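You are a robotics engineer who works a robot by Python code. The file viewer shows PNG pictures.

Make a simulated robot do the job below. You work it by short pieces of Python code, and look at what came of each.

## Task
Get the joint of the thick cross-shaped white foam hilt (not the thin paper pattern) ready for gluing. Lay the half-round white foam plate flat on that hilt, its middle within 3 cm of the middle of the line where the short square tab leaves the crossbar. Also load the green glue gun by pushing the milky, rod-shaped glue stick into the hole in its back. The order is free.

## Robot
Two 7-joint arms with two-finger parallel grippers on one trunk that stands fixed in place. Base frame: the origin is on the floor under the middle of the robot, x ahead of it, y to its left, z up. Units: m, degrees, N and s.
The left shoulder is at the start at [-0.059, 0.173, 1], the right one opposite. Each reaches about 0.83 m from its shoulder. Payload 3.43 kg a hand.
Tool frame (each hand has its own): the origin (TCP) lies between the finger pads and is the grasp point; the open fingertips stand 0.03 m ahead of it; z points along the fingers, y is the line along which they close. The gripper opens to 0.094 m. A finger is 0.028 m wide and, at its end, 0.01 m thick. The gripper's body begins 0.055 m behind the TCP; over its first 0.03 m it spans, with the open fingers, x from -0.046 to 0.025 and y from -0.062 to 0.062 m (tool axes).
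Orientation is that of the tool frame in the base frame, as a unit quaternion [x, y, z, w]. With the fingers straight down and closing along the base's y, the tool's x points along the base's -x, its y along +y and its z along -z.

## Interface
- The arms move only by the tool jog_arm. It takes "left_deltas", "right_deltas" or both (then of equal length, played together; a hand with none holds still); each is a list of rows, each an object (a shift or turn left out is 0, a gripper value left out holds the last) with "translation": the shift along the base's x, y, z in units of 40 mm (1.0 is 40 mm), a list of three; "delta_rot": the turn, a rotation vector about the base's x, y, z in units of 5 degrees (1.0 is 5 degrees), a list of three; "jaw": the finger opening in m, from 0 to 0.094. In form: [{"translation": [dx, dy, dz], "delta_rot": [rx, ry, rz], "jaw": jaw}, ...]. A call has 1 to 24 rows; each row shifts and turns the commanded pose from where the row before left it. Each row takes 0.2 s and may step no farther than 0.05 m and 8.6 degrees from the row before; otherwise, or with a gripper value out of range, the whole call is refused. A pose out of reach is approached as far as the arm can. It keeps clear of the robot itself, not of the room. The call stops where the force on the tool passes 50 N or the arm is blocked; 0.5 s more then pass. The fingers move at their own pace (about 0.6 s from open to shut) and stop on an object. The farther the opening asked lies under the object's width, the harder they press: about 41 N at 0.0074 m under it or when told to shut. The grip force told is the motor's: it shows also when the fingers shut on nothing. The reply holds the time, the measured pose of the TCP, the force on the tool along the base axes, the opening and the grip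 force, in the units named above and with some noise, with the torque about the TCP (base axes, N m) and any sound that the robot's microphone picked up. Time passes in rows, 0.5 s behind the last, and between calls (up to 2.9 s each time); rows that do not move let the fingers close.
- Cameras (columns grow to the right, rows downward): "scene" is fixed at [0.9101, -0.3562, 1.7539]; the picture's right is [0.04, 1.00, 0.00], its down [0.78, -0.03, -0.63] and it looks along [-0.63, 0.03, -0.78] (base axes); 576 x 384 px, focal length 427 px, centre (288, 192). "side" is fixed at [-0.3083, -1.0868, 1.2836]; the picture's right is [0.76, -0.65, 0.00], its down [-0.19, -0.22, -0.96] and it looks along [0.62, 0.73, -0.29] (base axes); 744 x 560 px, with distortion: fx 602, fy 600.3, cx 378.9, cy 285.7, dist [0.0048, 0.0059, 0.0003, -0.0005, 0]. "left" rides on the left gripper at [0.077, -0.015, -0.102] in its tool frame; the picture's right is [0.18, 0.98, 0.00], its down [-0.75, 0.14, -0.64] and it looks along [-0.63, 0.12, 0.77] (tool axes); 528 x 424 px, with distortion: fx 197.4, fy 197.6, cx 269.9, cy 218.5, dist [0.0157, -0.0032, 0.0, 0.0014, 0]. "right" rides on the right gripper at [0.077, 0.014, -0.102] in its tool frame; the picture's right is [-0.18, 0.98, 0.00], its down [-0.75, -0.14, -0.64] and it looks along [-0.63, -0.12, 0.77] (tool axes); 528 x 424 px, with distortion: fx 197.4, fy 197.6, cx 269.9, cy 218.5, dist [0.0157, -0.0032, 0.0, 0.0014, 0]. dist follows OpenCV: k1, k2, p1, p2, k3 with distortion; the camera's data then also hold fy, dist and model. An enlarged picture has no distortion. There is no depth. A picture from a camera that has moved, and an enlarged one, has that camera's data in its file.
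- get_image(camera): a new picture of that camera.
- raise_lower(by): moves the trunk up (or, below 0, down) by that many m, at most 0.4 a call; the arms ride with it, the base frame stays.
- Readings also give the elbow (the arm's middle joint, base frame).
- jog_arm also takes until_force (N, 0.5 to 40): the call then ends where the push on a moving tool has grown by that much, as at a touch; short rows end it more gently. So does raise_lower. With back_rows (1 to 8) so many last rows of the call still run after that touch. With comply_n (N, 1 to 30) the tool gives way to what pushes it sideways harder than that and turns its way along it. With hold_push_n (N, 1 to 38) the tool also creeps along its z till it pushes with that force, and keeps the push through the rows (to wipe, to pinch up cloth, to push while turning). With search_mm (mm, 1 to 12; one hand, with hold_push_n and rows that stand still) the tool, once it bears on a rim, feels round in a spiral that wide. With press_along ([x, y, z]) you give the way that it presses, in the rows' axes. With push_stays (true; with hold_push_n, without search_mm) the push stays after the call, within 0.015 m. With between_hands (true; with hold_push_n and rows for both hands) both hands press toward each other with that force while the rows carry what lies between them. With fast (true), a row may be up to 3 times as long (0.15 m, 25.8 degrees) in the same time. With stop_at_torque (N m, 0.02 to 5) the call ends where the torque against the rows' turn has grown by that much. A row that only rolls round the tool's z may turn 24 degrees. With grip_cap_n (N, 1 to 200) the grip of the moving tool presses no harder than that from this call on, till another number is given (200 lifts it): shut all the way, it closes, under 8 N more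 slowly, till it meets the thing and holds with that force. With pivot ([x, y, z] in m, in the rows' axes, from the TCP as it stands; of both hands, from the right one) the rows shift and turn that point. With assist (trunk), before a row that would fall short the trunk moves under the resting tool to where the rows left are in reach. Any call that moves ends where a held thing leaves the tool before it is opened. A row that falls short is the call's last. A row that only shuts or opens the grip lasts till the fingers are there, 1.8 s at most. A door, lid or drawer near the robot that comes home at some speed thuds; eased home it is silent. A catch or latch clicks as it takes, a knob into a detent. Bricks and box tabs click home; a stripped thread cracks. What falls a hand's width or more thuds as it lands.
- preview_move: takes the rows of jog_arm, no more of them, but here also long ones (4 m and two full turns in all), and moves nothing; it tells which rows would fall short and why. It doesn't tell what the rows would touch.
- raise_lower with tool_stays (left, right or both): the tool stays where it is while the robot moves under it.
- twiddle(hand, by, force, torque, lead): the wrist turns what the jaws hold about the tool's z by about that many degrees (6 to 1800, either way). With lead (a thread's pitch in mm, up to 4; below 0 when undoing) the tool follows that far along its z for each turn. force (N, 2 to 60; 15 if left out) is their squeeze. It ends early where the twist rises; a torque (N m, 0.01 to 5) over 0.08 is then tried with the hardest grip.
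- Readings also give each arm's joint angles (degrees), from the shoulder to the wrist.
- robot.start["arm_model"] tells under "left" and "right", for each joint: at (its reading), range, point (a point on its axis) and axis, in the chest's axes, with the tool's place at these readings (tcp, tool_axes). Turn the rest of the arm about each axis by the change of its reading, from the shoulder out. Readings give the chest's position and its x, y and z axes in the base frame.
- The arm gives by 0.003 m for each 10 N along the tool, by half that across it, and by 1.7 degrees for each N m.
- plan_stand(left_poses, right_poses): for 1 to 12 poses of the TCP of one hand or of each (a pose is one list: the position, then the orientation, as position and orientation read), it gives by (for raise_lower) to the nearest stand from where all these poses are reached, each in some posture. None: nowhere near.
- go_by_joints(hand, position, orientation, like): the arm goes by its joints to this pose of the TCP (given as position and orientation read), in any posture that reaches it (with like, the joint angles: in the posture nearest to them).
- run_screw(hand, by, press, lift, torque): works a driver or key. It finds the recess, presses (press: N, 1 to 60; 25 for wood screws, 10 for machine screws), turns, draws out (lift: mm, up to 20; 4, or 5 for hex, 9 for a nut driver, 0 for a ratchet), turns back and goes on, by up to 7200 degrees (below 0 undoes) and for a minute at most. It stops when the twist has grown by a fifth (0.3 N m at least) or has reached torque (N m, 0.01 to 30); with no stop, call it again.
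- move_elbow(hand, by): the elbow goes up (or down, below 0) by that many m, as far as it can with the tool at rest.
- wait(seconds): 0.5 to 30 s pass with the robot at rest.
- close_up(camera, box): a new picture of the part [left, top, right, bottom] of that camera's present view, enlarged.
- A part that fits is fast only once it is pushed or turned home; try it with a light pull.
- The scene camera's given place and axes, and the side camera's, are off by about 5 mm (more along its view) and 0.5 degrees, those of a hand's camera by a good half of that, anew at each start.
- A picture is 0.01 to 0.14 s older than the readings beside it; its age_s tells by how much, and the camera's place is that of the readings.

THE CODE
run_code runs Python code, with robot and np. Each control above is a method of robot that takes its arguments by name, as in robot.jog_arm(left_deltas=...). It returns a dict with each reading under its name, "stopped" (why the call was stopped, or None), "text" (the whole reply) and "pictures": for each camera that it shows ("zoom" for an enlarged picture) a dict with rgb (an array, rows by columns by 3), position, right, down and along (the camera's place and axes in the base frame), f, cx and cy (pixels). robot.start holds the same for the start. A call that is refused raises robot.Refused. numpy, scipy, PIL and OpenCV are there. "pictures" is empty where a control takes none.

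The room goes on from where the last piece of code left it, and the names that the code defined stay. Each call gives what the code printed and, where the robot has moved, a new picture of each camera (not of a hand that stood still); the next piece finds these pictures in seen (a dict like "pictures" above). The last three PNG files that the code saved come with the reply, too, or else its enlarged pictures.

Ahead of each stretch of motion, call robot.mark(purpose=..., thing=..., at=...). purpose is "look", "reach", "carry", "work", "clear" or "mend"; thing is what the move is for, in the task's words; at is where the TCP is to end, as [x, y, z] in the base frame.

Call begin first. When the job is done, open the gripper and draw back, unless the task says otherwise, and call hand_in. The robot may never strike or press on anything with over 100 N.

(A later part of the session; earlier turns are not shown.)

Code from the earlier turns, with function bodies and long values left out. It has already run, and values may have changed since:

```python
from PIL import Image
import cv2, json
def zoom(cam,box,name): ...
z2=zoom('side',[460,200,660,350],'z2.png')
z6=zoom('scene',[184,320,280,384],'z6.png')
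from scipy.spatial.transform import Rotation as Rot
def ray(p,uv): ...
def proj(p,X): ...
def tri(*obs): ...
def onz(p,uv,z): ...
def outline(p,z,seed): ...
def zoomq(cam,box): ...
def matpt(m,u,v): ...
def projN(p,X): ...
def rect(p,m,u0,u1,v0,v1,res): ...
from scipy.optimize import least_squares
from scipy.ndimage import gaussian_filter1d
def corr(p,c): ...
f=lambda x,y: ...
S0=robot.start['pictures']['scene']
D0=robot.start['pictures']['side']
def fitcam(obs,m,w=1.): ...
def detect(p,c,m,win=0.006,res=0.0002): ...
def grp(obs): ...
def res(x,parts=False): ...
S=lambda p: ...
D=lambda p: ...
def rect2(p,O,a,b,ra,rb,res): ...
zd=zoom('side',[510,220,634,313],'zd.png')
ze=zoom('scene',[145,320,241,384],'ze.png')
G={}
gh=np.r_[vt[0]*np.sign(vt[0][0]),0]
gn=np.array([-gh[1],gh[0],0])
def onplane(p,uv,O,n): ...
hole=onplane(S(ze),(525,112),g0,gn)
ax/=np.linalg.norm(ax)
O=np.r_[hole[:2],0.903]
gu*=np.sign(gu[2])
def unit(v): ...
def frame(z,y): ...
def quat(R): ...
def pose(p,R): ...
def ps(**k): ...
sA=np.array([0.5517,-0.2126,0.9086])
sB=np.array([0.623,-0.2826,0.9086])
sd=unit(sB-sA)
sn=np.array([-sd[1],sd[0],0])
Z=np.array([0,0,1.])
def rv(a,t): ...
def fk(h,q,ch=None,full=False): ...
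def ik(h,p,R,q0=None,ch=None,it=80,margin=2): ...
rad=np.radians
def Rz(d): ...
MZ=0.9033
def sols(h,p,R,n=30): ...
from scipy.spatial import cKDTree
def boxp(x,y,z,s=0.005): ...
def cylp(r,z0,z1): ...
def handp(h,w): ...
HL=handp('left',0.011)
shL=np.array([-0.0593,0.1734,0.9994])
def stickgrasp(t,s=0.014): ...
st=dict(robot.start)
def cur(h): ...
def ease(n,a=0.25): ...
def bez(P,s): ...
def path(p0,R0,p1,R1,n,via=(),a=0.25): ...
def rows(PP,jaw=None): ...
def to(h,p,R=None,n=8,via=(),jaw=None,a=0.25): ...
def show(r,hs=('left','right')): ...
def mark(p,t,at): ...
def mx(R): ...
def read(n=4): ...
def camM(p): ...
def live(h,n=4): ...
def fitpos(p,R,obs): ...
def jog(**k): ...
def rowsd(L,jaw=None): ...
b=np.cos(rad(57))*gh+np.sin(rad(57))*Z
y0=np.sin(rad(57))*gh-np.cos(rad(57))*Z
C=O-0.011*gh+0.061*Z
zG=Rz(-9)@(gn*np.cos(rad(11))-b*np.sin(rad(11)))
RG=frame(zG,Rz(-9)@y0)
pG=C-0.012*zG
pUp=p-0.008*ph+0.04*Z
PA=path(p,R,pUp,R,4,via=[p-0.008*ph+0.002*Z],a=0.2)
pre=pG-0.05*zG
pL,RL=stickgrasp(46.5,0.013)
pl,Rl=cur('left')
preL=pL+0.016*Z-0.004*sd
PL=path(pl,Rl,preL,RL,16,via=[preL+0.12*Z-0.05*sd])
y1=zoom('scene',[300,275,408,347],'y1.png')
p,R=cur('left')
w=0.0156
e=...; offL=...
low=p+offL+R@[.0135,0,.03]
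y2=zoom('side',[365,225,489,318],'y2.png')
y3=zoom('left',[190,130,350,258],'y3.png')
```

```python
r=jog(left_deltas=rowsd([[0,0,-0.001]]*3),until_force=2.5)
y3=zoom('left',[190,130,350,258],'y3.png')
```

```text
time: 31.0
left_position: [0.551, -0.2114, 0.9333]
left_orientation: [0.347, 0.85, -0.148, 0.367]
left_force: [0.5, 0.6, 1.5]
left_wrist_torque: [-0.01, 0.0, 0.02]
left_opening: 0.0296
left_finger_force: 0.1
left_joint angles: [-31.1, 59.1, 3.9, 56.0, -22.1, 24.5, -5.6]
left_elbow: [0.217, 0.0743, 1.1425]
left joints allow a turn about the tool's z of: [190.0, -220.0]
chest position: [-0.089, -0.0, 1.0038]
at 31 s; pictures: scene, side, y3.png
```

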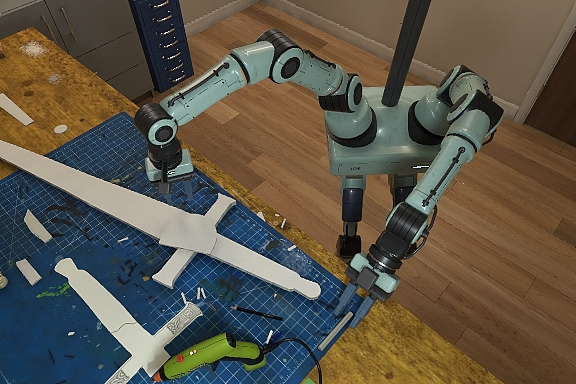

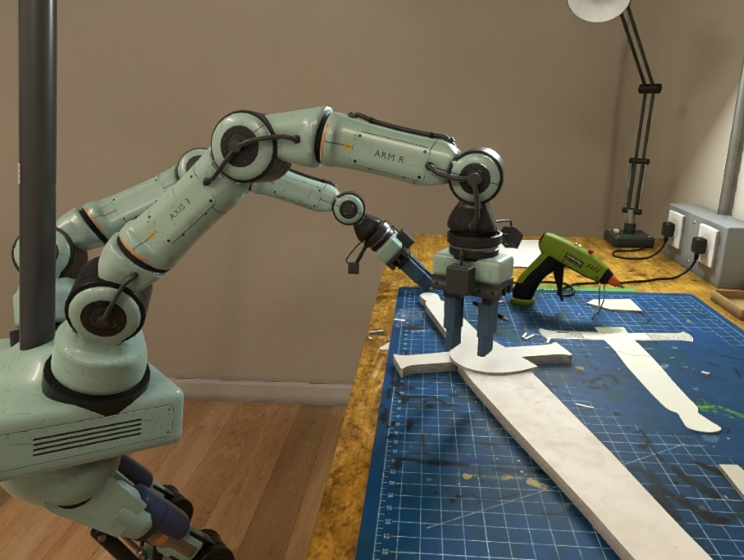

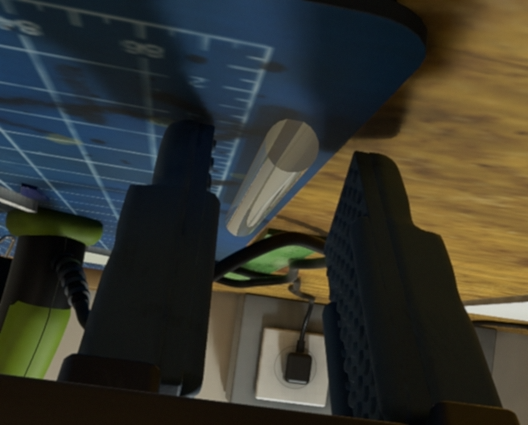

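```python
r=jog(left_deltas=[{'jaw':0.0}],grip_cap_n=30)
y1=zoom('scene',[295,290,391,354],'y1.png')
y3=zoom('left',[190,130,350,258],'y3.png');yGrip=y3
```

```text
time: 32.5
left_position: [0.5505, -0.211, 0.9332]
left_orientation: [0.347, 0.849, -0.149, 0.369]
left_force: [-1.0, -0.1, 3.5]
left_mean force: [-0.11, -0.03, 2.86]
left_wrist_torque: [-0.01, -0.01, 0.03]
left_opening: 0.0095
left_finger_force: 24.9
left_joint angles: [-31.1, 58.8, 3.8, 56.6, -22.1, 23.8, -5.5]
left_elbow: [0.2134, 0.075, 1.1412]
left joints allow a turn about the tool's z of: [190.0, -220.0]
chest position: [-0.0891, 0.0001, 1.0038]
at 33 s; pictures: scene, left, side, y1.png, y3.png
```

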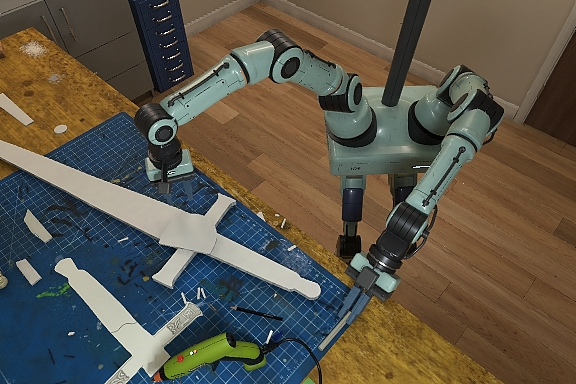

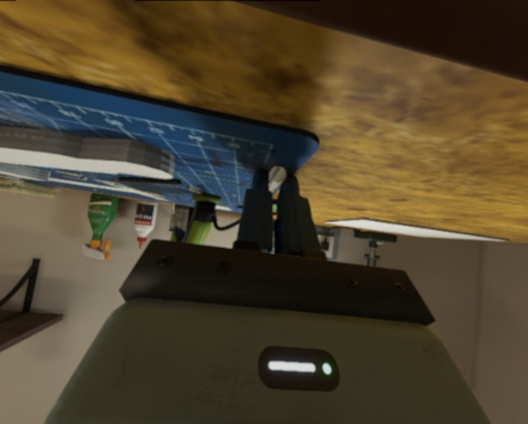

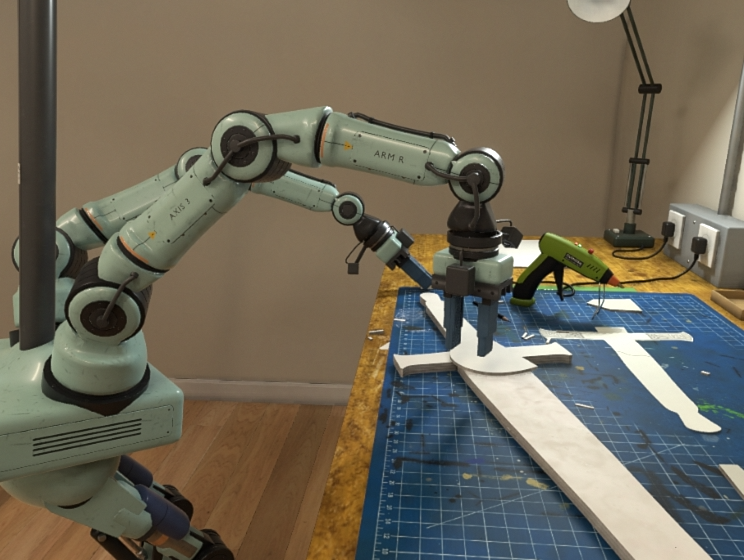

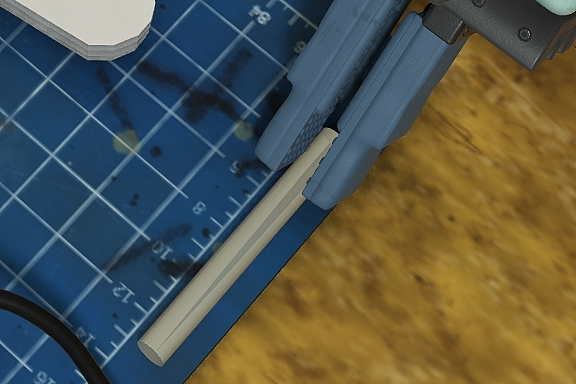

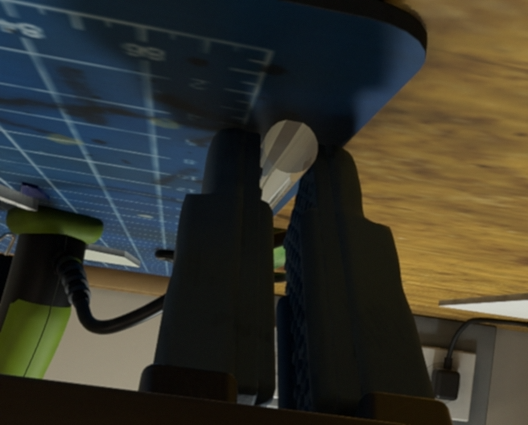

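```python
pl,Rl=cur('left');stk_tip=Rl.T@(sB-(pl+offL));stk_dir=Rl.T@sd;print(stk_tip,stk_dir)
p,R=cur('right')
PB=path(p,R,pre,RG,17,via=[p+[0.03,0.02,0.06],pre-0.09*zG+0.03*Z])
q=st['right_joint angles']
for p_,R_ in PB+[(pG,RG)]:q,e=ik('right',p_,R_,q)
print(q,fk('right',q,full=True)[2][3],mx(rows(PB)))
print(robot.preview_move(right_deltas=rows(PB+[(pG,RG)]))['text'])
mark('reach','green glue gun',pG)
r=jog(right_deltas=rows(PB,jaw=0.054),grip_cap_n=200)
y1=zoom('scene',[180,305,298,384],'y1.png')
y3=zoom('right',[130,50,400,266],'y3.png')
```

```text
[-0.0525 -0.0016  0.092 ] [-0.6831 -0.0015  0.7303]
[29.3075 45.3784  2.3171 57.2314 95.3687 39.1858 88.5912] [ 0.1824 -0.3582  1.1122] (np.float64(0.028), np.float64(6.8))
every row is in reach
time: 36.7
right_position: [0.5824, -0.4418, 0.9722]
right_orientation: [0.75, -0.132, 0.595, -0.255]
right_force: [0.2, -0.3, 0.5]
right_wrist_torque: [0.0, 0.0, 0.0]
right_opening: 0.0539
right_finger_force: 0.1
right_joint angles: [33.5, 37.3, 3.2, 71.2, 100.0, 43.2, 80.5]
right_elbow: [0.1515, -0.3684, 1.15]
right joints allow a turn about the tool's z of: [90.0, -250.0]
chest position: [-0.0891, 0.0001, 1.0038]
at 37 s; pictures: scene, right, side, y1.png, y3.png
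```

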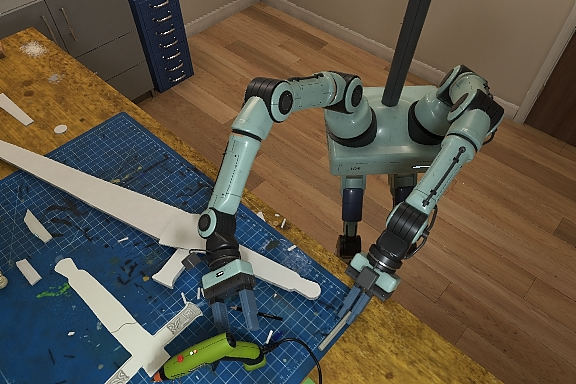

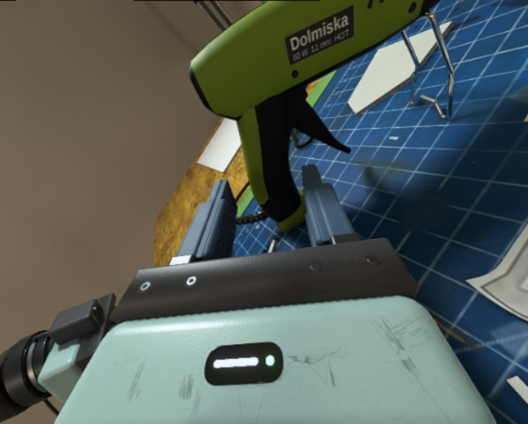

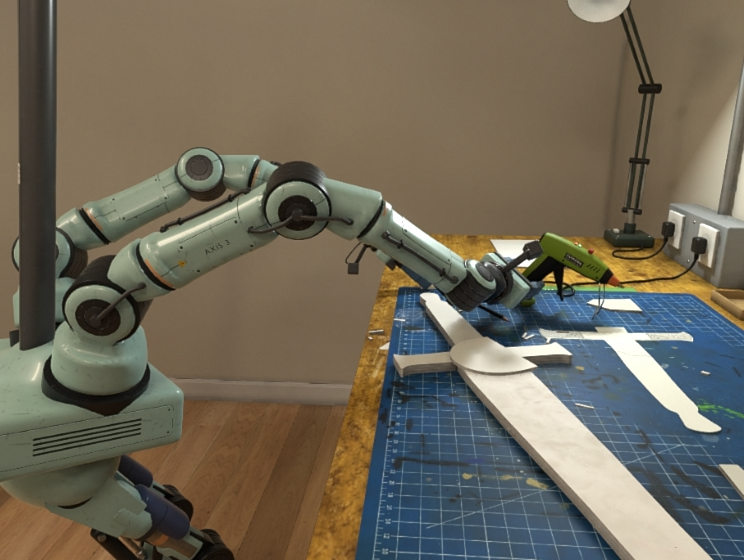

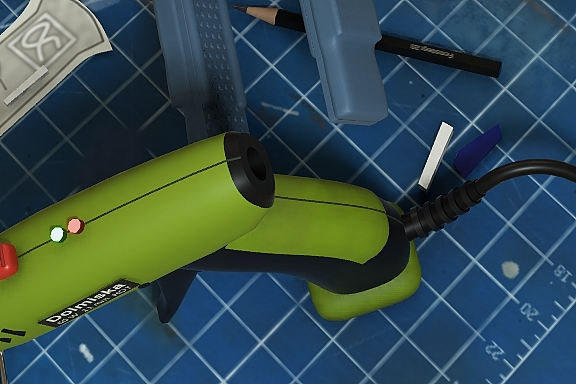

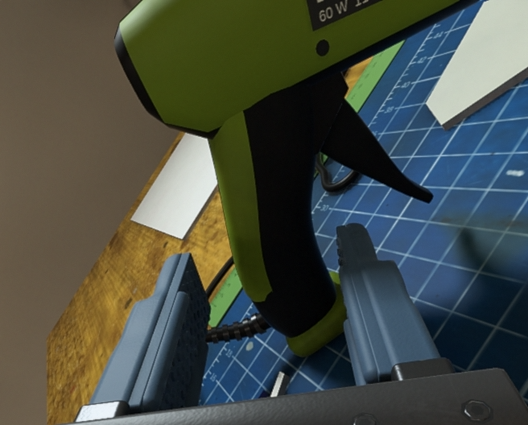

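```python
p,R=cur('right');w=0.0278
print([ (projN(S(y1),p+R@X)) for X in([.0135,-w,.03],[-.0135,-w-.009,.03])])
print([ (projN(y3,p+R@X)) for X in([.0135,-w,.03],[.0135,w,.03])])
scr1=tri((S(ze),(386,263)),(D(zd),(319,245)));print('screw',scr1,projN(y3,scr1[0]))
trg=tri((S(ze),(411,308)),(D(zd),(315,487)));print('trigger tip',trg,projN(y3,trg[0]))
ims=[]
for cam in(D(z2),y3):
    im=rect2(cam,O,gh,Z,(-.07,.08),(-.01,.16),.0003)
    px=lambda X:(int(((X-O)@gh+.07)/.0003),int((.16-(X-O)@Z)/.0003))
    for s_ in(-1,1):
        pts_=[]
        for x,y in((-.014,.027),(.014,.027),(.014,.037),(-.014,.037)):
            X=pG+RG@[x,s_*y,0];X=X+zG*((O-X)@gn)/(zG@gn);pts_.append(px(X))
        cv2.polylines(im,[np.array(pts_)],True,(255,0,255),1)
    for uv in((315,154),(360,158),(400,162),(440,169),(456,175)):cv2.circle(im,px(onplane(S(z6),uv,O,gn)),2,(255,0,0),-1)
    ims.append(im)
Image.fromarray(np.hstack(ims)).save('r.png')
```

```text
[array([330.081 , 119.8865]), array([388.8668, 115.0505])]
[array([194.0088, 253.5623]), array([343.1558, 227.8914])]
screw (array([ 0.6692, -0.4792,  0.9985]), [4.3, 4.3]) [313.2129  52.0769]
trigger tip (array([ 0.6614, -0.4864,  0.9226]), [0.6, 0.6]) [431.3615 191.9088]
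at 37 s; pictures: r.png
```

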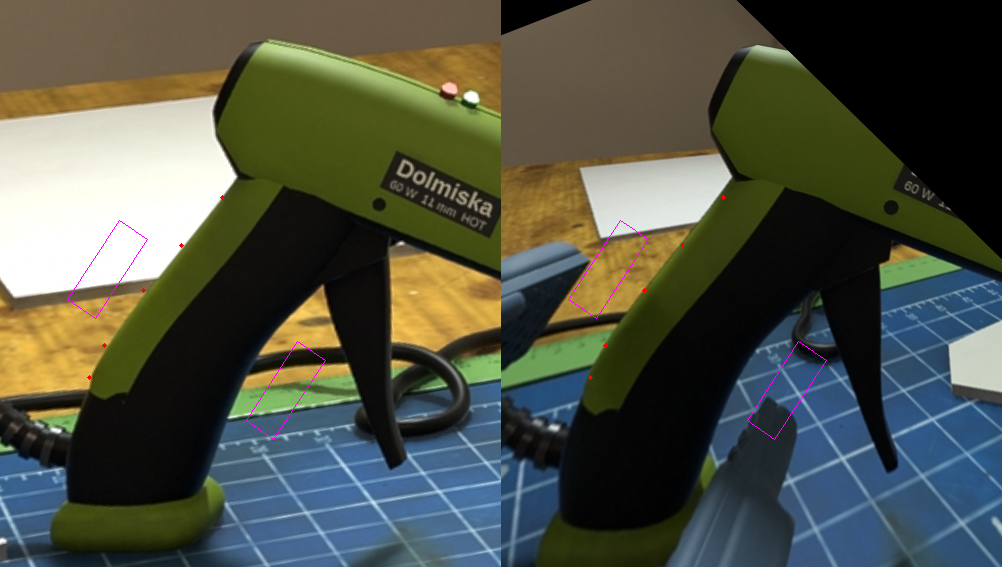

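```python
pG2=pG+0.0015*y0-0.001*b
r=jog(right_deltas=rows(path(pre,RG,pG2,RG,10),jaw=0.05),until_force=3)
y1=zoom('scene',[180,305,298,384],'y1.png')
y3=zoom('right',[130,50,400,266],'y3.png')
```

```text
time: 39.7
right_position: [0.6325, -0.4328, 0.963]
right_orientation: [0.75, -0.132, 0.595, -0.255]
right_force: [-0.1, -0.3, 0.3]
right_wrist_torque: [-0.02, -0.01, -0.03]
right_opening: 0.0501
right_finger_force: 0.1
right_joint angles: [29.2, 46.4, 2.2, 55.8, 94.6, 39.3, 89.2]
right_elbow: [0.1855, -0.3573, 1.1079]
right joints allow a turn about the tool's z of: [80.0, -260.0]
chest position: [-0.0891, 0.0001, 1.0038]
at 40 s; pictures: scene, right, side, y1.png, y3.png
```

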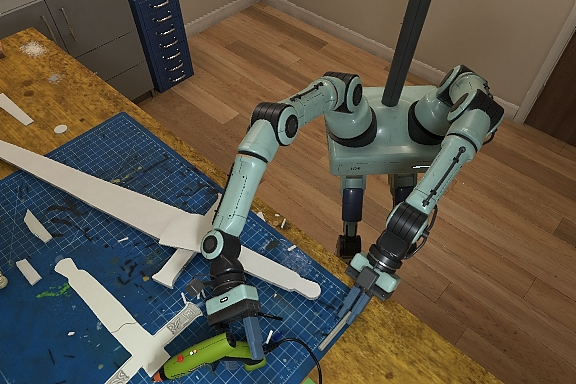

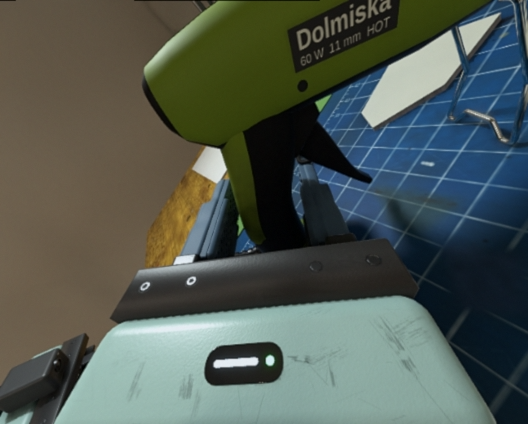

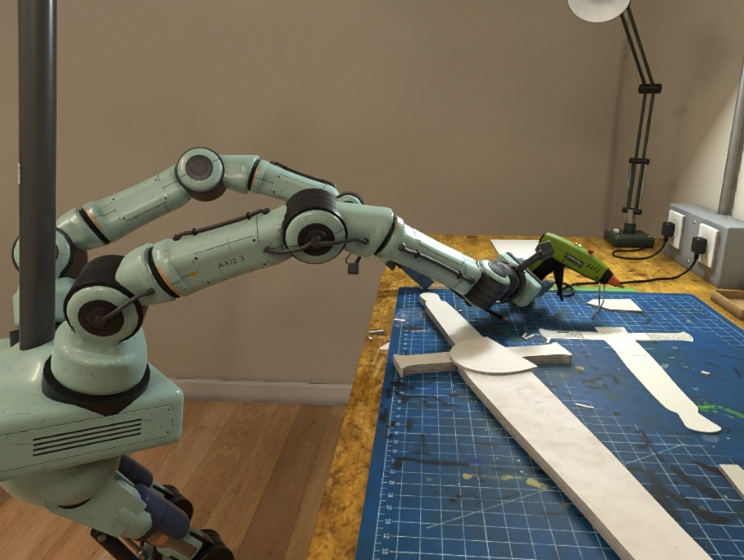

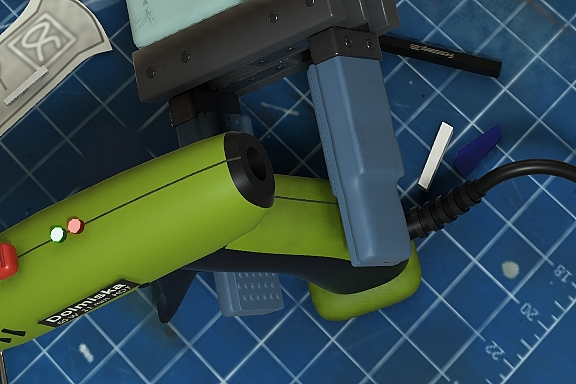

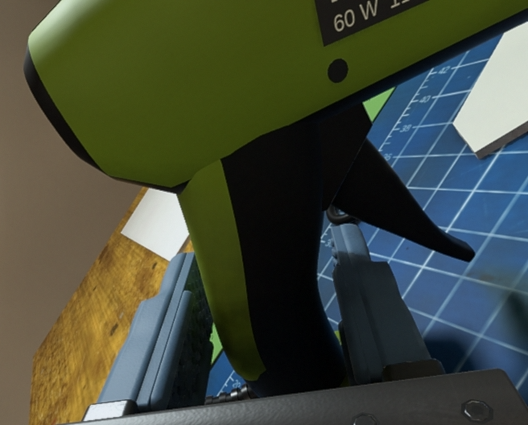

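```python
refR=zoomq('right',[130,0,450,256]);refSide=zoom('side',[510,220,634,313],'refside.png')
pG_read=cur('right')
r=jog(right_deltas=[{'jaw':0.042},{'jaw':0.036},{'jaw':0.0}])
y1=zoom('scene',[145,290,286,384],'y1.png')
y3=zoom('right',[130,0,450,256],'y3.png')
```

```text
time: 40.5
right_position: [0.6324, -0.4327, 0.9626]
right_orientation: [0.75, -0.136, 0.594, -0.257]
right_force: [0.1, -0.6, -0.2]
right_mean force: [0.2, 0.05, -0.12]
right_wrist_torque: [0.14, 0.05, 0.0]
right_opening: 0.0414
right_finger_force: 40.5
right_joint angles: [29.2, 46.3, 2.3, 55.9, 94.6, 39.3, 89.6]
right_elbow: [0.1855, -0.3573, 1.1079]
right joints allow a turn about the tool's z of: [80.0, -260.0]
chest position: [-0.0891, -0.0, 1.0038]
at 41 s; pictures: scene, right, side, refside.png, y1.png, y3.png
```

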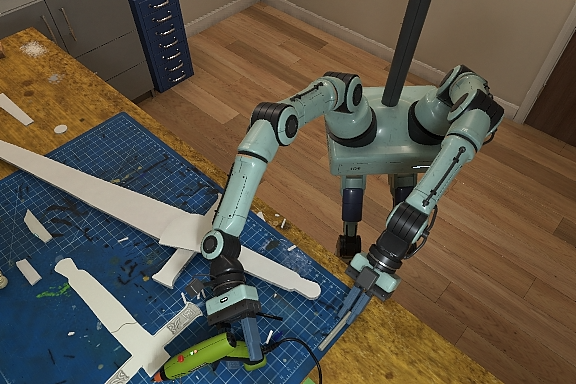

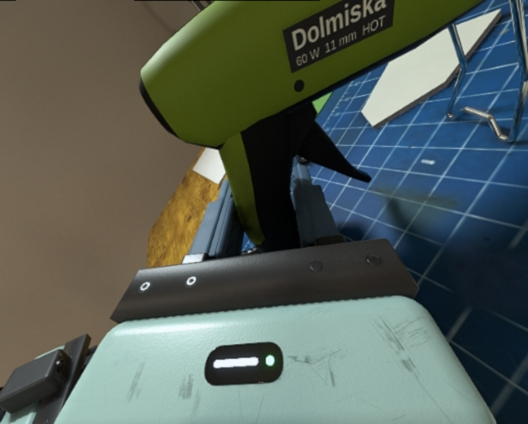

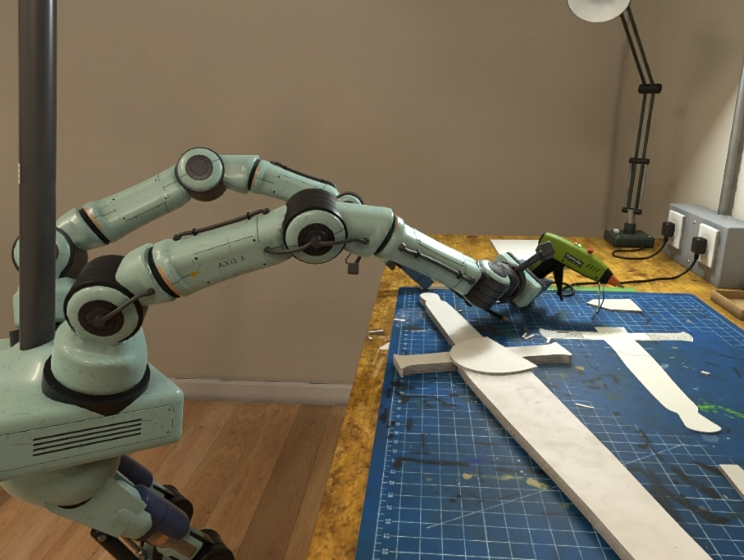

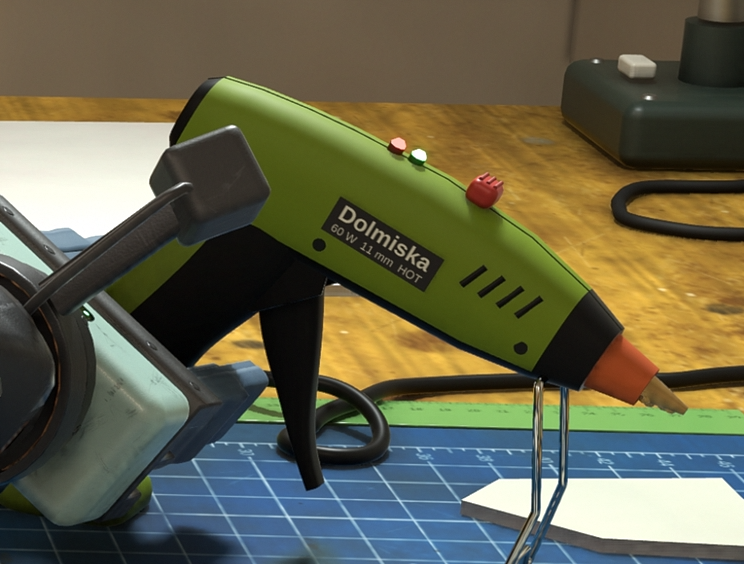

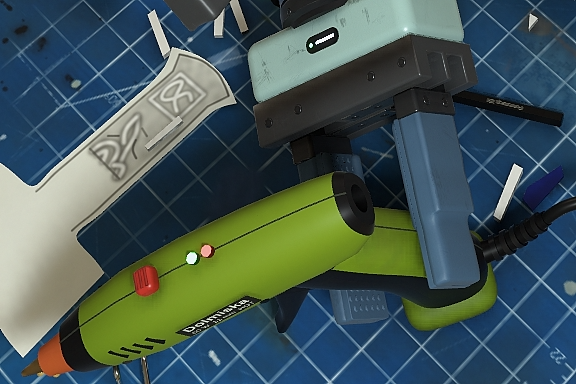

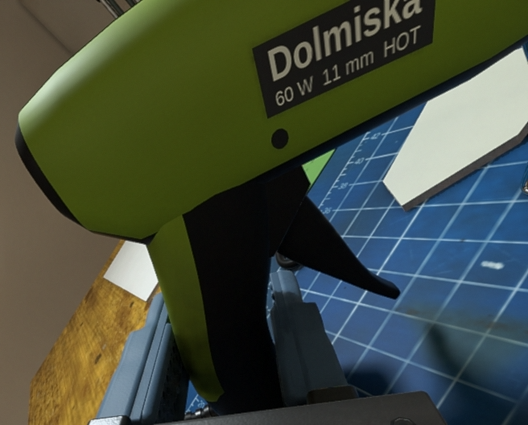

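```python
pr0,Rr0=cur('right');pl0,Rl0=cur('left');offR=np.array([0.0,0.0,0.0])
Fg0=np.stack([ax,gn,gu],1)
hole_t=Rr0.T@(hole-pr0);Fg_t=Rr0.T@Fg0
def Fstick(d):
    y=unit(np.array([0,1.,0])-d*d[1]);return np.stack([d,y,np.cross(d,y)],1)
def leftfor(H,Fg,depth,roll):
    R=rv(Fg[:,0],rad(roll))@Fg@Fstick(stk_dir).T
    return H+depth*Fg[:,0]-R@stk_tip,R
HR=handp('right',0.041)
for pitch,yaw,roll in((10,0,60),(15,0,60),(15,8,60),(15,8,55),(20,8,55),(20,15,55)):
    T=Rz(yaw)@rv(gn,rad(-pitch));Fg=T@Fg0;Rr=T@Rr0
    for dist in np.arange(0.08,0.25,0.005):
        H=hole+dist*np.array([-0.66,0.75,0])+[0,0,0.035]
        p,R=leftfor(H,Fg,0.07,roll)
        if np.linalg.norm(p-0.205*R[:,2]-shL)<0.578:break
    pr=H-Rr@hole_t;W=HR@Rr.T+pr
    base=H+T@(O-0.03*gh-hole)
    print(pitch,yaw,roll,'dist',round(dist,3),'H',H,'ax',Fg[:,0],'base move',base-(O-0.03*gh),'gap',round(cKDTree(W).query(HL@R.T+p)[0].min(),3),'low',W[:,2].min().round(3))
    print('   ',ik('left',p,R,st['left_joint angles'])[0].round(0),ik('right',pr,Rr,st['right_joint angles'])[0].round(0))
```

```text
10 0 60 dist 0.19 H [ 0.5193 -0.2973  1.0756] ax [ 0.2657 -0.9281 -0.2608] base move [-0.1187  0.1191  0.0319] gap 0.033 low 0.953
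    [-53.  50.  -7.  58. -51.  29. -35.] [ 26.  18.   8. 111. 134.  43.  34.]
15 0 60 dist 0.175 H [ 0.5292 -0.3085  1.0756] ax [ 0.2709 -0.9464 -0.1757] base move [-0.1054  0.096   0.0319] gap 0.033 low 0.953
    [-53.  52. -10.  58. -51.  23. -30.] [ 27.  20.   7. 107. 132.  42.  32.]
15 8 60 dist 0.185 H [ 0.5226 -0.301   1.0756] ax [ 0.4    -0.8995 -0.1757] base move [-0.1112  0.1038  0.0319] gap 0.033 low 0.953
    [-61.  53. -20.  59. -53.  27. -17.] [ 30.  21.   8. 104. 116.  45.  43.]
15 8 55 dist 0.195 H [ 0.516  -0.2935  1.0756] ax [ 0.4    -0.8995 -0.1757] base move [-0.1178  0.1113  0.0319] gap 0.038 low 0.953
    [-59.  51. -16.  60. -50.  30. -19.] [ 30.  20.   8. 107. 118.  45.  41.]
20 8 55 dist 0.18 H [ 0.5259 -0.3048  1.0756] ax [ 0.4047 -0.9101 -0.0892] base move [-0.1029  0.0889  0.033 ] gap 0.038 low 0.954
    [-60.  53. -20.  60. -50.  23. -13.] [ 30.  22.   7. 102. 116.  45.  39.]
20 15 55 dist 0.185 H [ 0.5226 -0.301   1.0756] ax [ 0.5126 -0.854  -0.0892] base move [-0.1041  0.0937  0.033 ] gap 0.038 low 0.954
    [-65.  56. -27.  58. -50.  29.  -6.] [ 31.  23.   7.  98. 104.  49.  48.]
at 41 s; pictures: none, as the robot has not moved
```

```python
pitch,yaw,roll=18,4,62
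T=Rz(yaw)@rv(gn,rad(-pitch));Fg1=T@Fg0;Rr1=T@Rr0
H1=hole+0.17*np.array([-0.66,0.75,0])+[0,0,0.035];pr1=H1-Rr1@hole_t
p,R=leftfor(H1,Fg1,0.07,roll);print(np.linalg.norm(p-0.205*R[:,2]-shL),ps(left_poses=[pose(p,R)],right_poses=[pose(pr1,Rr1)]))
pl1,Rl1=leftfor(H1,Fg1,-0.015,roll);print(H1,pr1,pl1)
mark('carry','green glue gun and glue stick',pr1)
rr=rowsd([[0,0,.002],[-.0005,.0005,.005],[-.001,.001,.007],[-.002,.002,.007]]);rl=rowsd([[0,0,.004],[-.001,.001,.010],[-.002,.002,.016],[-.003,.003,.016]])
SHOW=2
r=jog(right_deltas=rr,left_deltas=rl)
y3=zoom('right',[130,0,450,256],'y3.png')
y4=zoom('left',[190,130,350,258],'y4.png')
y2=zoom('side',[464,180,744,390],'y2.png')
```

```text
0.573236909956554 by: 0.0
[ 0.5325 -0.3123  1.0756] [ 0.5281 -0.3292  0.9983] [ 0.4733 -0.2108  1.1029]
time: 42.0
left_position: [0.5436, -0.2045, 0.978]
left_orientation: [0.347, 0.85, -0.148, 0.367]
left_force: [0.4, 0.1, 0.0]
left_wrist_torque: [0.02, -0.01, -0.02]
left_opening: 0.0095
left_finger_force: 24.6
left_joint angles: [-32.4, 54.3, 4.3, 56.9, -21.7, 28.4, -5.5]
left_elbow: [0.2064, 0.0836, 1.1663]
right_position: [0.6298, -0.429, 0.9828]
right_orientation: [0.751, -0.136, 0.593, -0.256]
right_force: [0.3, 0.4, -3.0]
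right_wrist_torque: [0.09, 0.09, -0.01]
right_opening: 0.041
right_finger_force: 40.2
right_joint angles: [28.6, 43.1, 2.2, 58.3, 93.9, 38.6, 90.8]
right_elbow: [0.1805, -0.3547, 1.1236]
left joints allow a turn about the tool's z of: [180.0, -220.0]
right joints allow a turn about the tool's z of: [80.0, -260.0]
chest position: [-0.0886, -0.0002, 1.0038]
at 42 s; pictures: scene, right, left, side, y3.png, y4.png, y2.png
```

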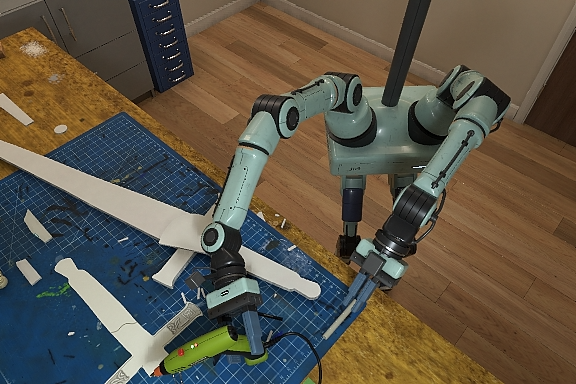

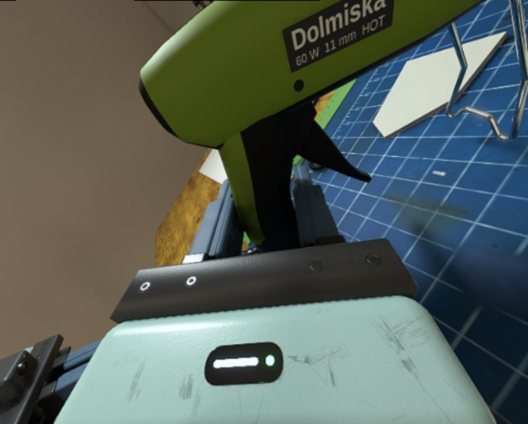

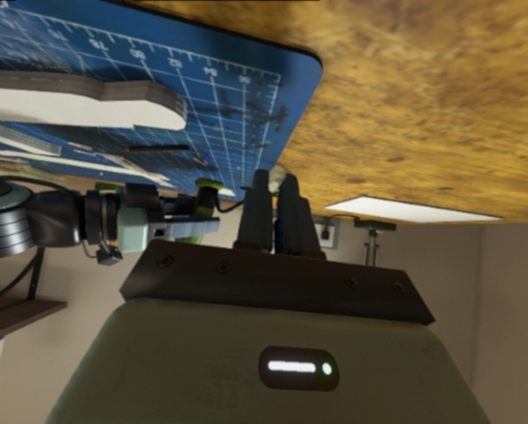

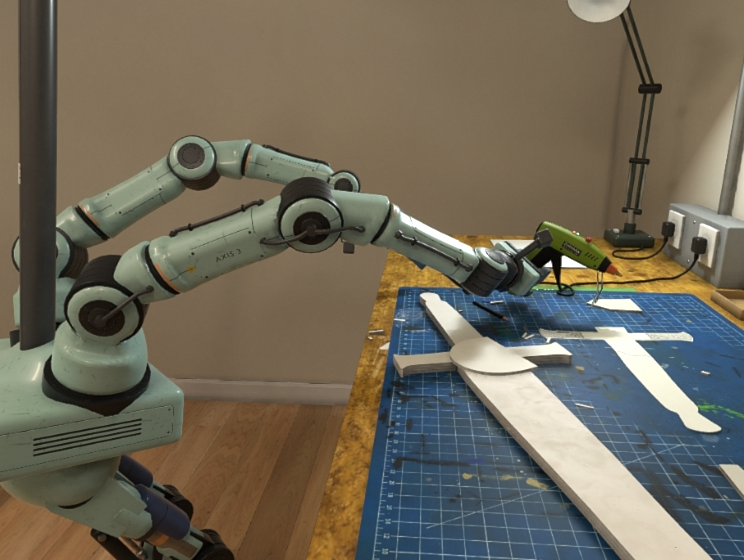

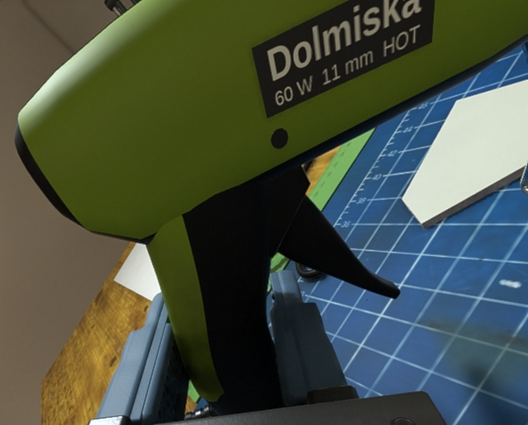

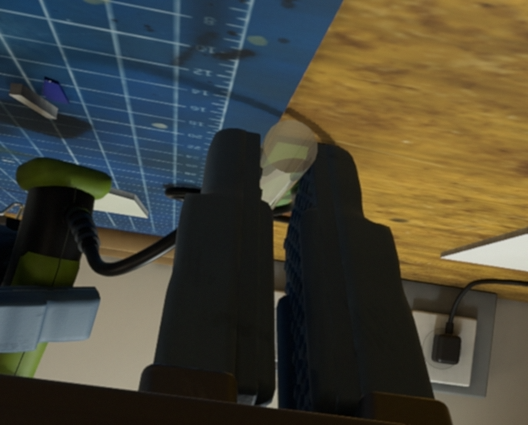

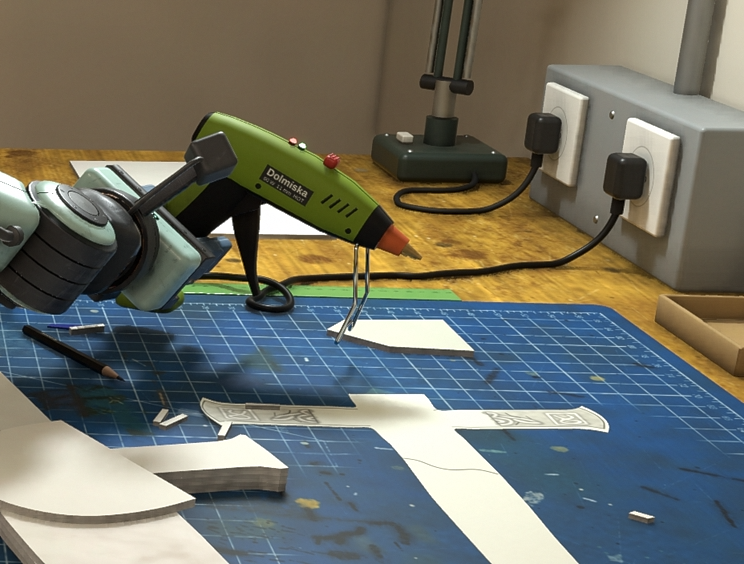

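```python
p,R=cur('right');PR_=path(p,R,pr1,Rr1,15,via=[p+[-0.02,0.02,0.02]])
p,R=cur('left');PL_=path(p,R,pl1,Rl1,15,via=[pl1+[0.015,0.035,-0.01]])
gunp=np.vstack([hole+cylp(0.022,0,0.15)@np.stack([gn,gu,ax]),C+cylp(0.022,-0.06,0.05)@np.stack([gn,y0,b])]);gun_t=(gunp-pr0)@Rr0
stick_t=stk_tip-np.linspace(0,.1,30)[:,None]*stk_dir
ds=[round(cKDTree(np.vstack([HR,gun_t])@Ra.T+pa).query(np.vstack([HL,stick_t])@Rb.T+pb)[0].min(),3) for (pa,Ra),(pb,Rb) in zip(PR_,PL_)];print(np.array(ds),mx(rows(PL_)),mx(rows(PR_)))
t_=robot.preview_move(left_deltas=rows(PL_),right_deltas=rows(PR_))['text'];print(t_)
if min(ds)>0.015 and t_.startswith('every'):
    r=jog(left_deltas=rows(PL_),right_deltas=rows(PR_))
    print(projN(S(S0),H1),projN(D(D0),H1))
```

```text
[0.099 0.099 0.097 0.094 0.09  0.088 0.08  0.074 0.069 0.064 0.058 0.052
 0.039 0.031 0.028 0.027] (np.float64(0.013), np.float64(6.1)) (np.float64(0.013), np.float64(1.6))
every row is in reach
time: 45.8
left_position: [0.4731, -0.2125, 1.1016]
left_orientation: [0.654, 0.527, 0.209, 0.502]
left_force: [0.5, 0.9, -0.6]
left_wrist_torque: [-0.01, 0.01, 0.03]
left_opening: 0.0095
left_finger_force: 24.9
left_joint angles: [-72.8, 42.0, -41.1, 84.2, -64.3, 5.7, -1.4]
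left_elbow: [0.0739, 0.0424, 1.267]
right_position: [0.5277, -0.3306, 1.0002]
right_orientation: [0.754, -0.007, 0.635, -0.168]
right_force: [1.2, -0.7, -2.7]
right_wrist_torque: [0.02, -0.02, -0.09]
right_opening: 0.0413
right_finger_force: 40.0
right_joint angles: [27.6, 21.2, 5.5, 102.9, 122.2, 43.5, 37.0]
right_elbow: [0.1102, -0.3368, 1.2246]
left joints allow a turn about the tool's z of: [180.0, -300.0]
right joints allow a turn about the tool's z of: [140.0, -220.0]
chest position: [-0.0887, -0.0003, 1.0038]
[304.3575 267.1208] [451.7446 216.1761]
at 46 s; pictures: scene, right, left, side
```

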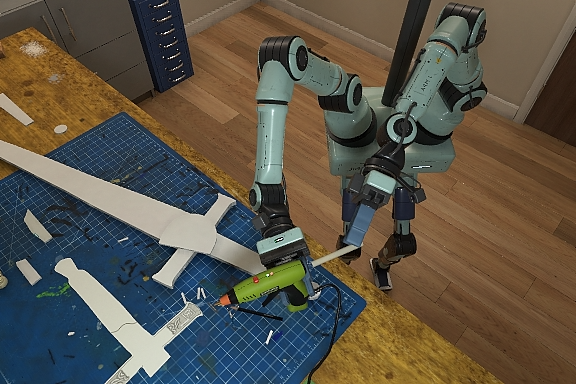

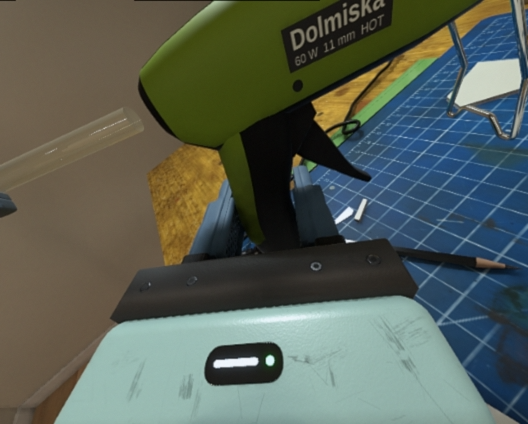

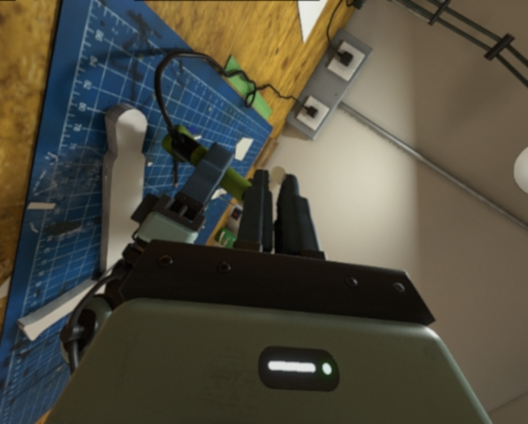

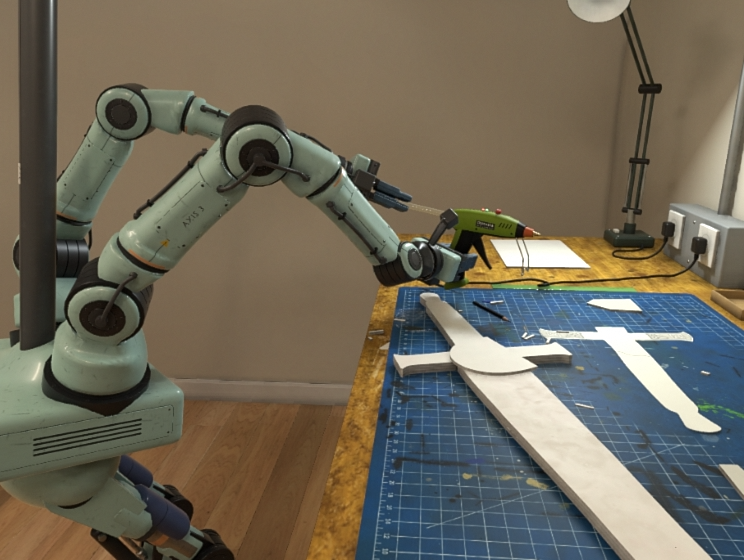

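```python
a1=zoom('scene',[268,228,364,292],'a1.png')
a2=zoom('right',[0,40,220,217],'a2.png')
a3=zoom('scene',[214,250,310,314],'a3.png')
```

```text
at 46 s; pictures: a1.png, a2.png, a3.png
```

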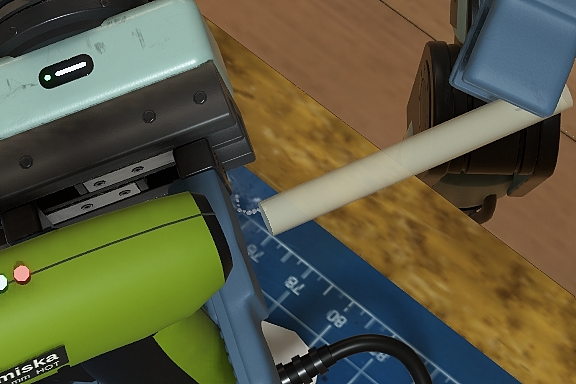

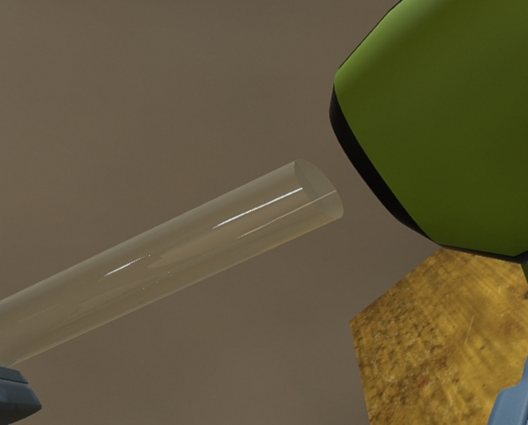

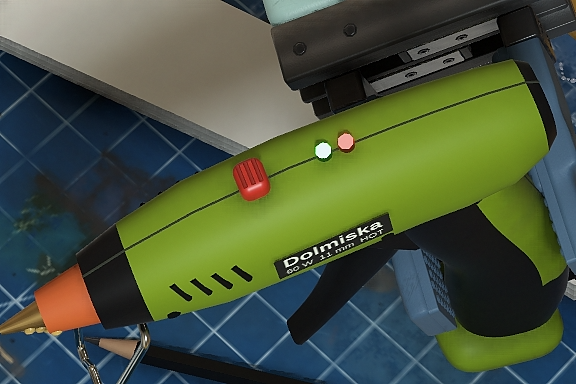

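```python
a4=zoom('side',[425,175,549,268],'a4.png')
a5=zoom('side',[370,160,494,253],'a5.png')
a6=zoom('right',[130,0,450,256],'a6.png')
```

```text
at 46 s; pictures: a4.png, a5.png, a6.png
```

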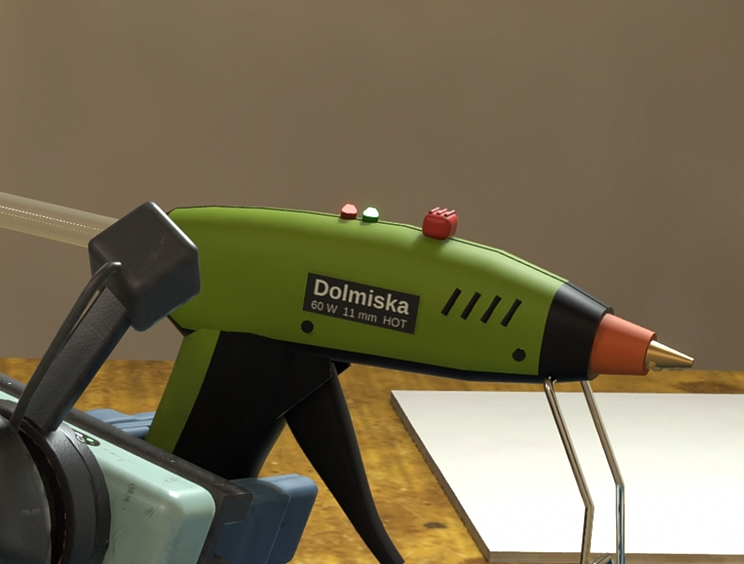

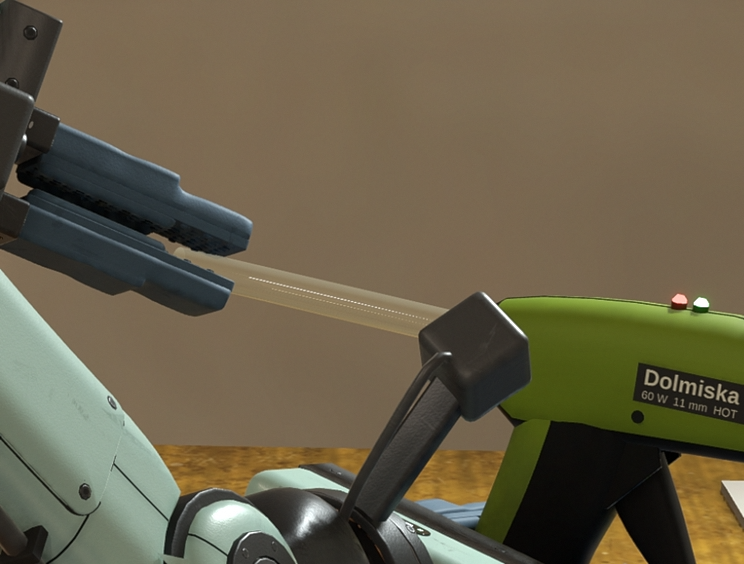

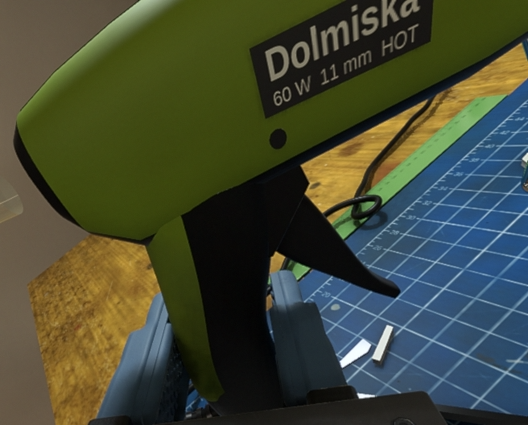

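```python
from scipy.ndimage import map_coordinates
GL={k:Fg0.T@(v-hole) for k,v in G.items()}
GL['seamend']=Fg0.T@(onplane(S(ze),(505.5,104),hole,gn)-hole);GL['trg']=Fg0.T@(trg[0]-hole)
GL['scr1']=Fg0.T@(onplane(D(zd),(319,245),hole-0.0155*gn,gn)-hole);GL['scr2']=Fg0.T@(onplane(D(zd),(521,348),hole-0.0135*gn,gn)-hole)
GL['lab1']=Fg0.T@(onplane(S(ze),(364,251),hole+0.019*gn,gn)-hole);GL['lab2']=Fg0.T@(onplane(S(ze),(256,305),hole+0.019*gn,gn)-hole)
print({k:(v*1000).round(1) for k,v in GL.items()})
def fitgun(obs,H,F):
    f=lambda x:np.concatenate([projN(c,H+x[:3]+Rot.from_rotvec(x[3:]).as_matrix()@F@GL[k])-uv for c,k,uv in obs])
    s=least_squares(f,np.zeros(6),x_scale=0.001,loss='soft_l1');return H+s.x[:3],Rot.from_rotvec(s.x[3:]).as_matrix()@F,s.fun.round(1)
obs=[(S(a3),k,uv) for k,uv in dict(seamback=(525,83),seamend=(540,81),ledR=(347,139),ledG=(324,149),seamfront=(123,250),orangetop=(83,275),trg=(298,343),lab1=(387,213),lab2=(274,260)).items()]+[(D(a4),k,uv) for k,uv in dict(noz=(694,362),ledR=(349,207),ledG=(370,210),seamback=(177,208),seamfront=(568,282),orangetop=(612,308),scr1=(307,327),scr2=(519,355)).items()]
Hm,Fm,e=fitgun(obs,H1,Fg1);print(Hm,Hm-H1,np.degrees(Rot.from_matrix(Fg1.T@Fm).as_rotvec()),e)
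def stickplane(c,tip,d,s0,s1,win=8):
    im=c['rgb'].astype(float);rs=[];ws=[]
    for s in np.linspace(s0,s1,25):
        X=tip-s*d;u=projN(c,X);t=unit(projN(c,X+0.001*d)-u);n=np.array([-t[1],t[0]])
        rr=abs((projN(c,X+0.0055*unit(np.cross(d,X-c['position'])))-u)@n);es=[]
        for sg in(-1,1):
            k=np.arange(sg*rr-win,sg*rr+win,0.25);pr=np.mean([[map_coordinates(im[...,ch],(u+j*t+k[:,None]*n).T[::-1],order=1) for ch in range(3)] for j in(-2,-1,0,1,2)],0)
            g=np.linalg.norm(gaussian_filter1d(pr,3,axis=1,order=1),axis=0);es.append(k[g.argmax()])
        rs.append(u+np.mean(es)*n);ws.append((es[1]-es[0])/rr*5.5)
    rs=np.array(rs);ws=np.array(ws);ok=np.abs(ws-11)<0.6
    vx,vy,x0,y0_=cv2.fitLine(rs[ok].astype(np.float32),cv2.DIST_HUBER,0,0.01,0.01).ravel()
    o,d1=ray(c,(x0-50*vx,y0_-50*vy));o,d2=ray(c,(x0+50*vx,y0_+50*vy));print('edges ok',ok.sum(),ws[ok].mean().round(2))
    return o,unit(np.cross(d1,d2))
p,R=cur('left');tip0=p+offL+R@stk_tip;d0=R@stk_dir
print(projN(S(a1),tip0),projN(S(a1),tip0-0.08*d0),projN(D(a5),tip0-0.02*d0),projN(D(a5),tip0-0.07*d0))
o1,n1=stickplane(S(a1),tip0,d0,0.005,0.07);o2,n2=stickplane(D(a5),tip0,d0,0.013,0.068,6)
dS=unit(np.cross(n1,n2));dS*=np.sign(dS@d0);tipS=onplane(S(a1),(266,219),o2,n2)
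tipS=np.linalg.solve(np.array([n1,n2,dS]),[n1@o1,n2@o2,dS@tipS])
print('tip in gun',Fm.T@(tipS-Hm)*1000,'dir',np.degrees(Fm.T@dS)[1:],'tip-pred',tipS-tip0)
def overlay(c,H,F,tip,d,name):
    im=c['rgb'].copy();a=np.linspace(0,2*np.pi,40)[:,None]
    for X,r_,col in((H,.0112,(255,0,0)),(H,.006,(255,255,0)),(tip,.0055,(0,255,255))):
        for u in projN(c,X+r_*(np.cos(a)*F[:,1]+np.sin(a)*F[:,2])):cv2.circle(im,tuple(int(round(v)) for v in u),0,col,-1)
    for s in np.arange(-.11,.18,.002):cv2.circle(im,tuple(int(round(v)) for v in projN(c,H+s*F[:,0])),0,(255,0,255),-1)
    Image.fromarray(im).save(name)
overlay(S(a1),Hm,Fm,tipS,dS,'o1.png');overlay(D(a5),Hm,Fm,tipS,dS,'o2.png');overlay(a2,Hm,Fm,tipS,dS,'o3.png')
```

```text
{'noz': array([172.7,   0. ,  -0. ]), 'ledR': array([59.9, -0.1, 23.9]), 'ledG': array([67.1, -0.1, 24.5]), 'seamback': array([ 4.8,  0.1, 13.3]), 'seamfront': array([130.8,  -0.1,  16.2]), 'orangetop': array([144.6,   0.2,  10.6]), 'seamend': array([-0.2,  0. , 10.9]), 'trg': array([ 94.9,   3.2, -85.8]), 'scr1': array([ 58.7, -15.5, -11.3]), 'scr2': array([124.9, -13.5,  -5.9]), 'lab1': array([52.3, 19. , 10.2]), 'lab2': array([88.2, 19. , 11. ])}
[ 0.5318 -0.312   1.0774] [-0.0007  0.0002  0.0018] [ 0.0382 -0.5193  0.1811] [-0.5  0.9  0.5 -0.5 -0.4  1.8 -0.8  0.8 -1.  -0.2 -1.5  2.5 -0.4  0.1
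 14.  -6.8 11.4 -5.3 -1.2  0.4 -1.2  1.3  0.1  1.2  1.6 -1.3 -2.3 -1.7
 -4.8 -0.3  1.3 -0.2  1.   0.1]
[263.5151 217.0268] [502.2773 113.8236] [390.3841 321.9783] [252.5943 289.7113]
edges ok 18 10.85
edges ok 7 10.78
tip in gun [-14.8361   0.5578  -4.5917] dir [-0.131  -0.5494] tip-pred [-0.0002  0.0008 -0.0014]
at 46 s; pictures: o1.png, o2.png, o3.png
```

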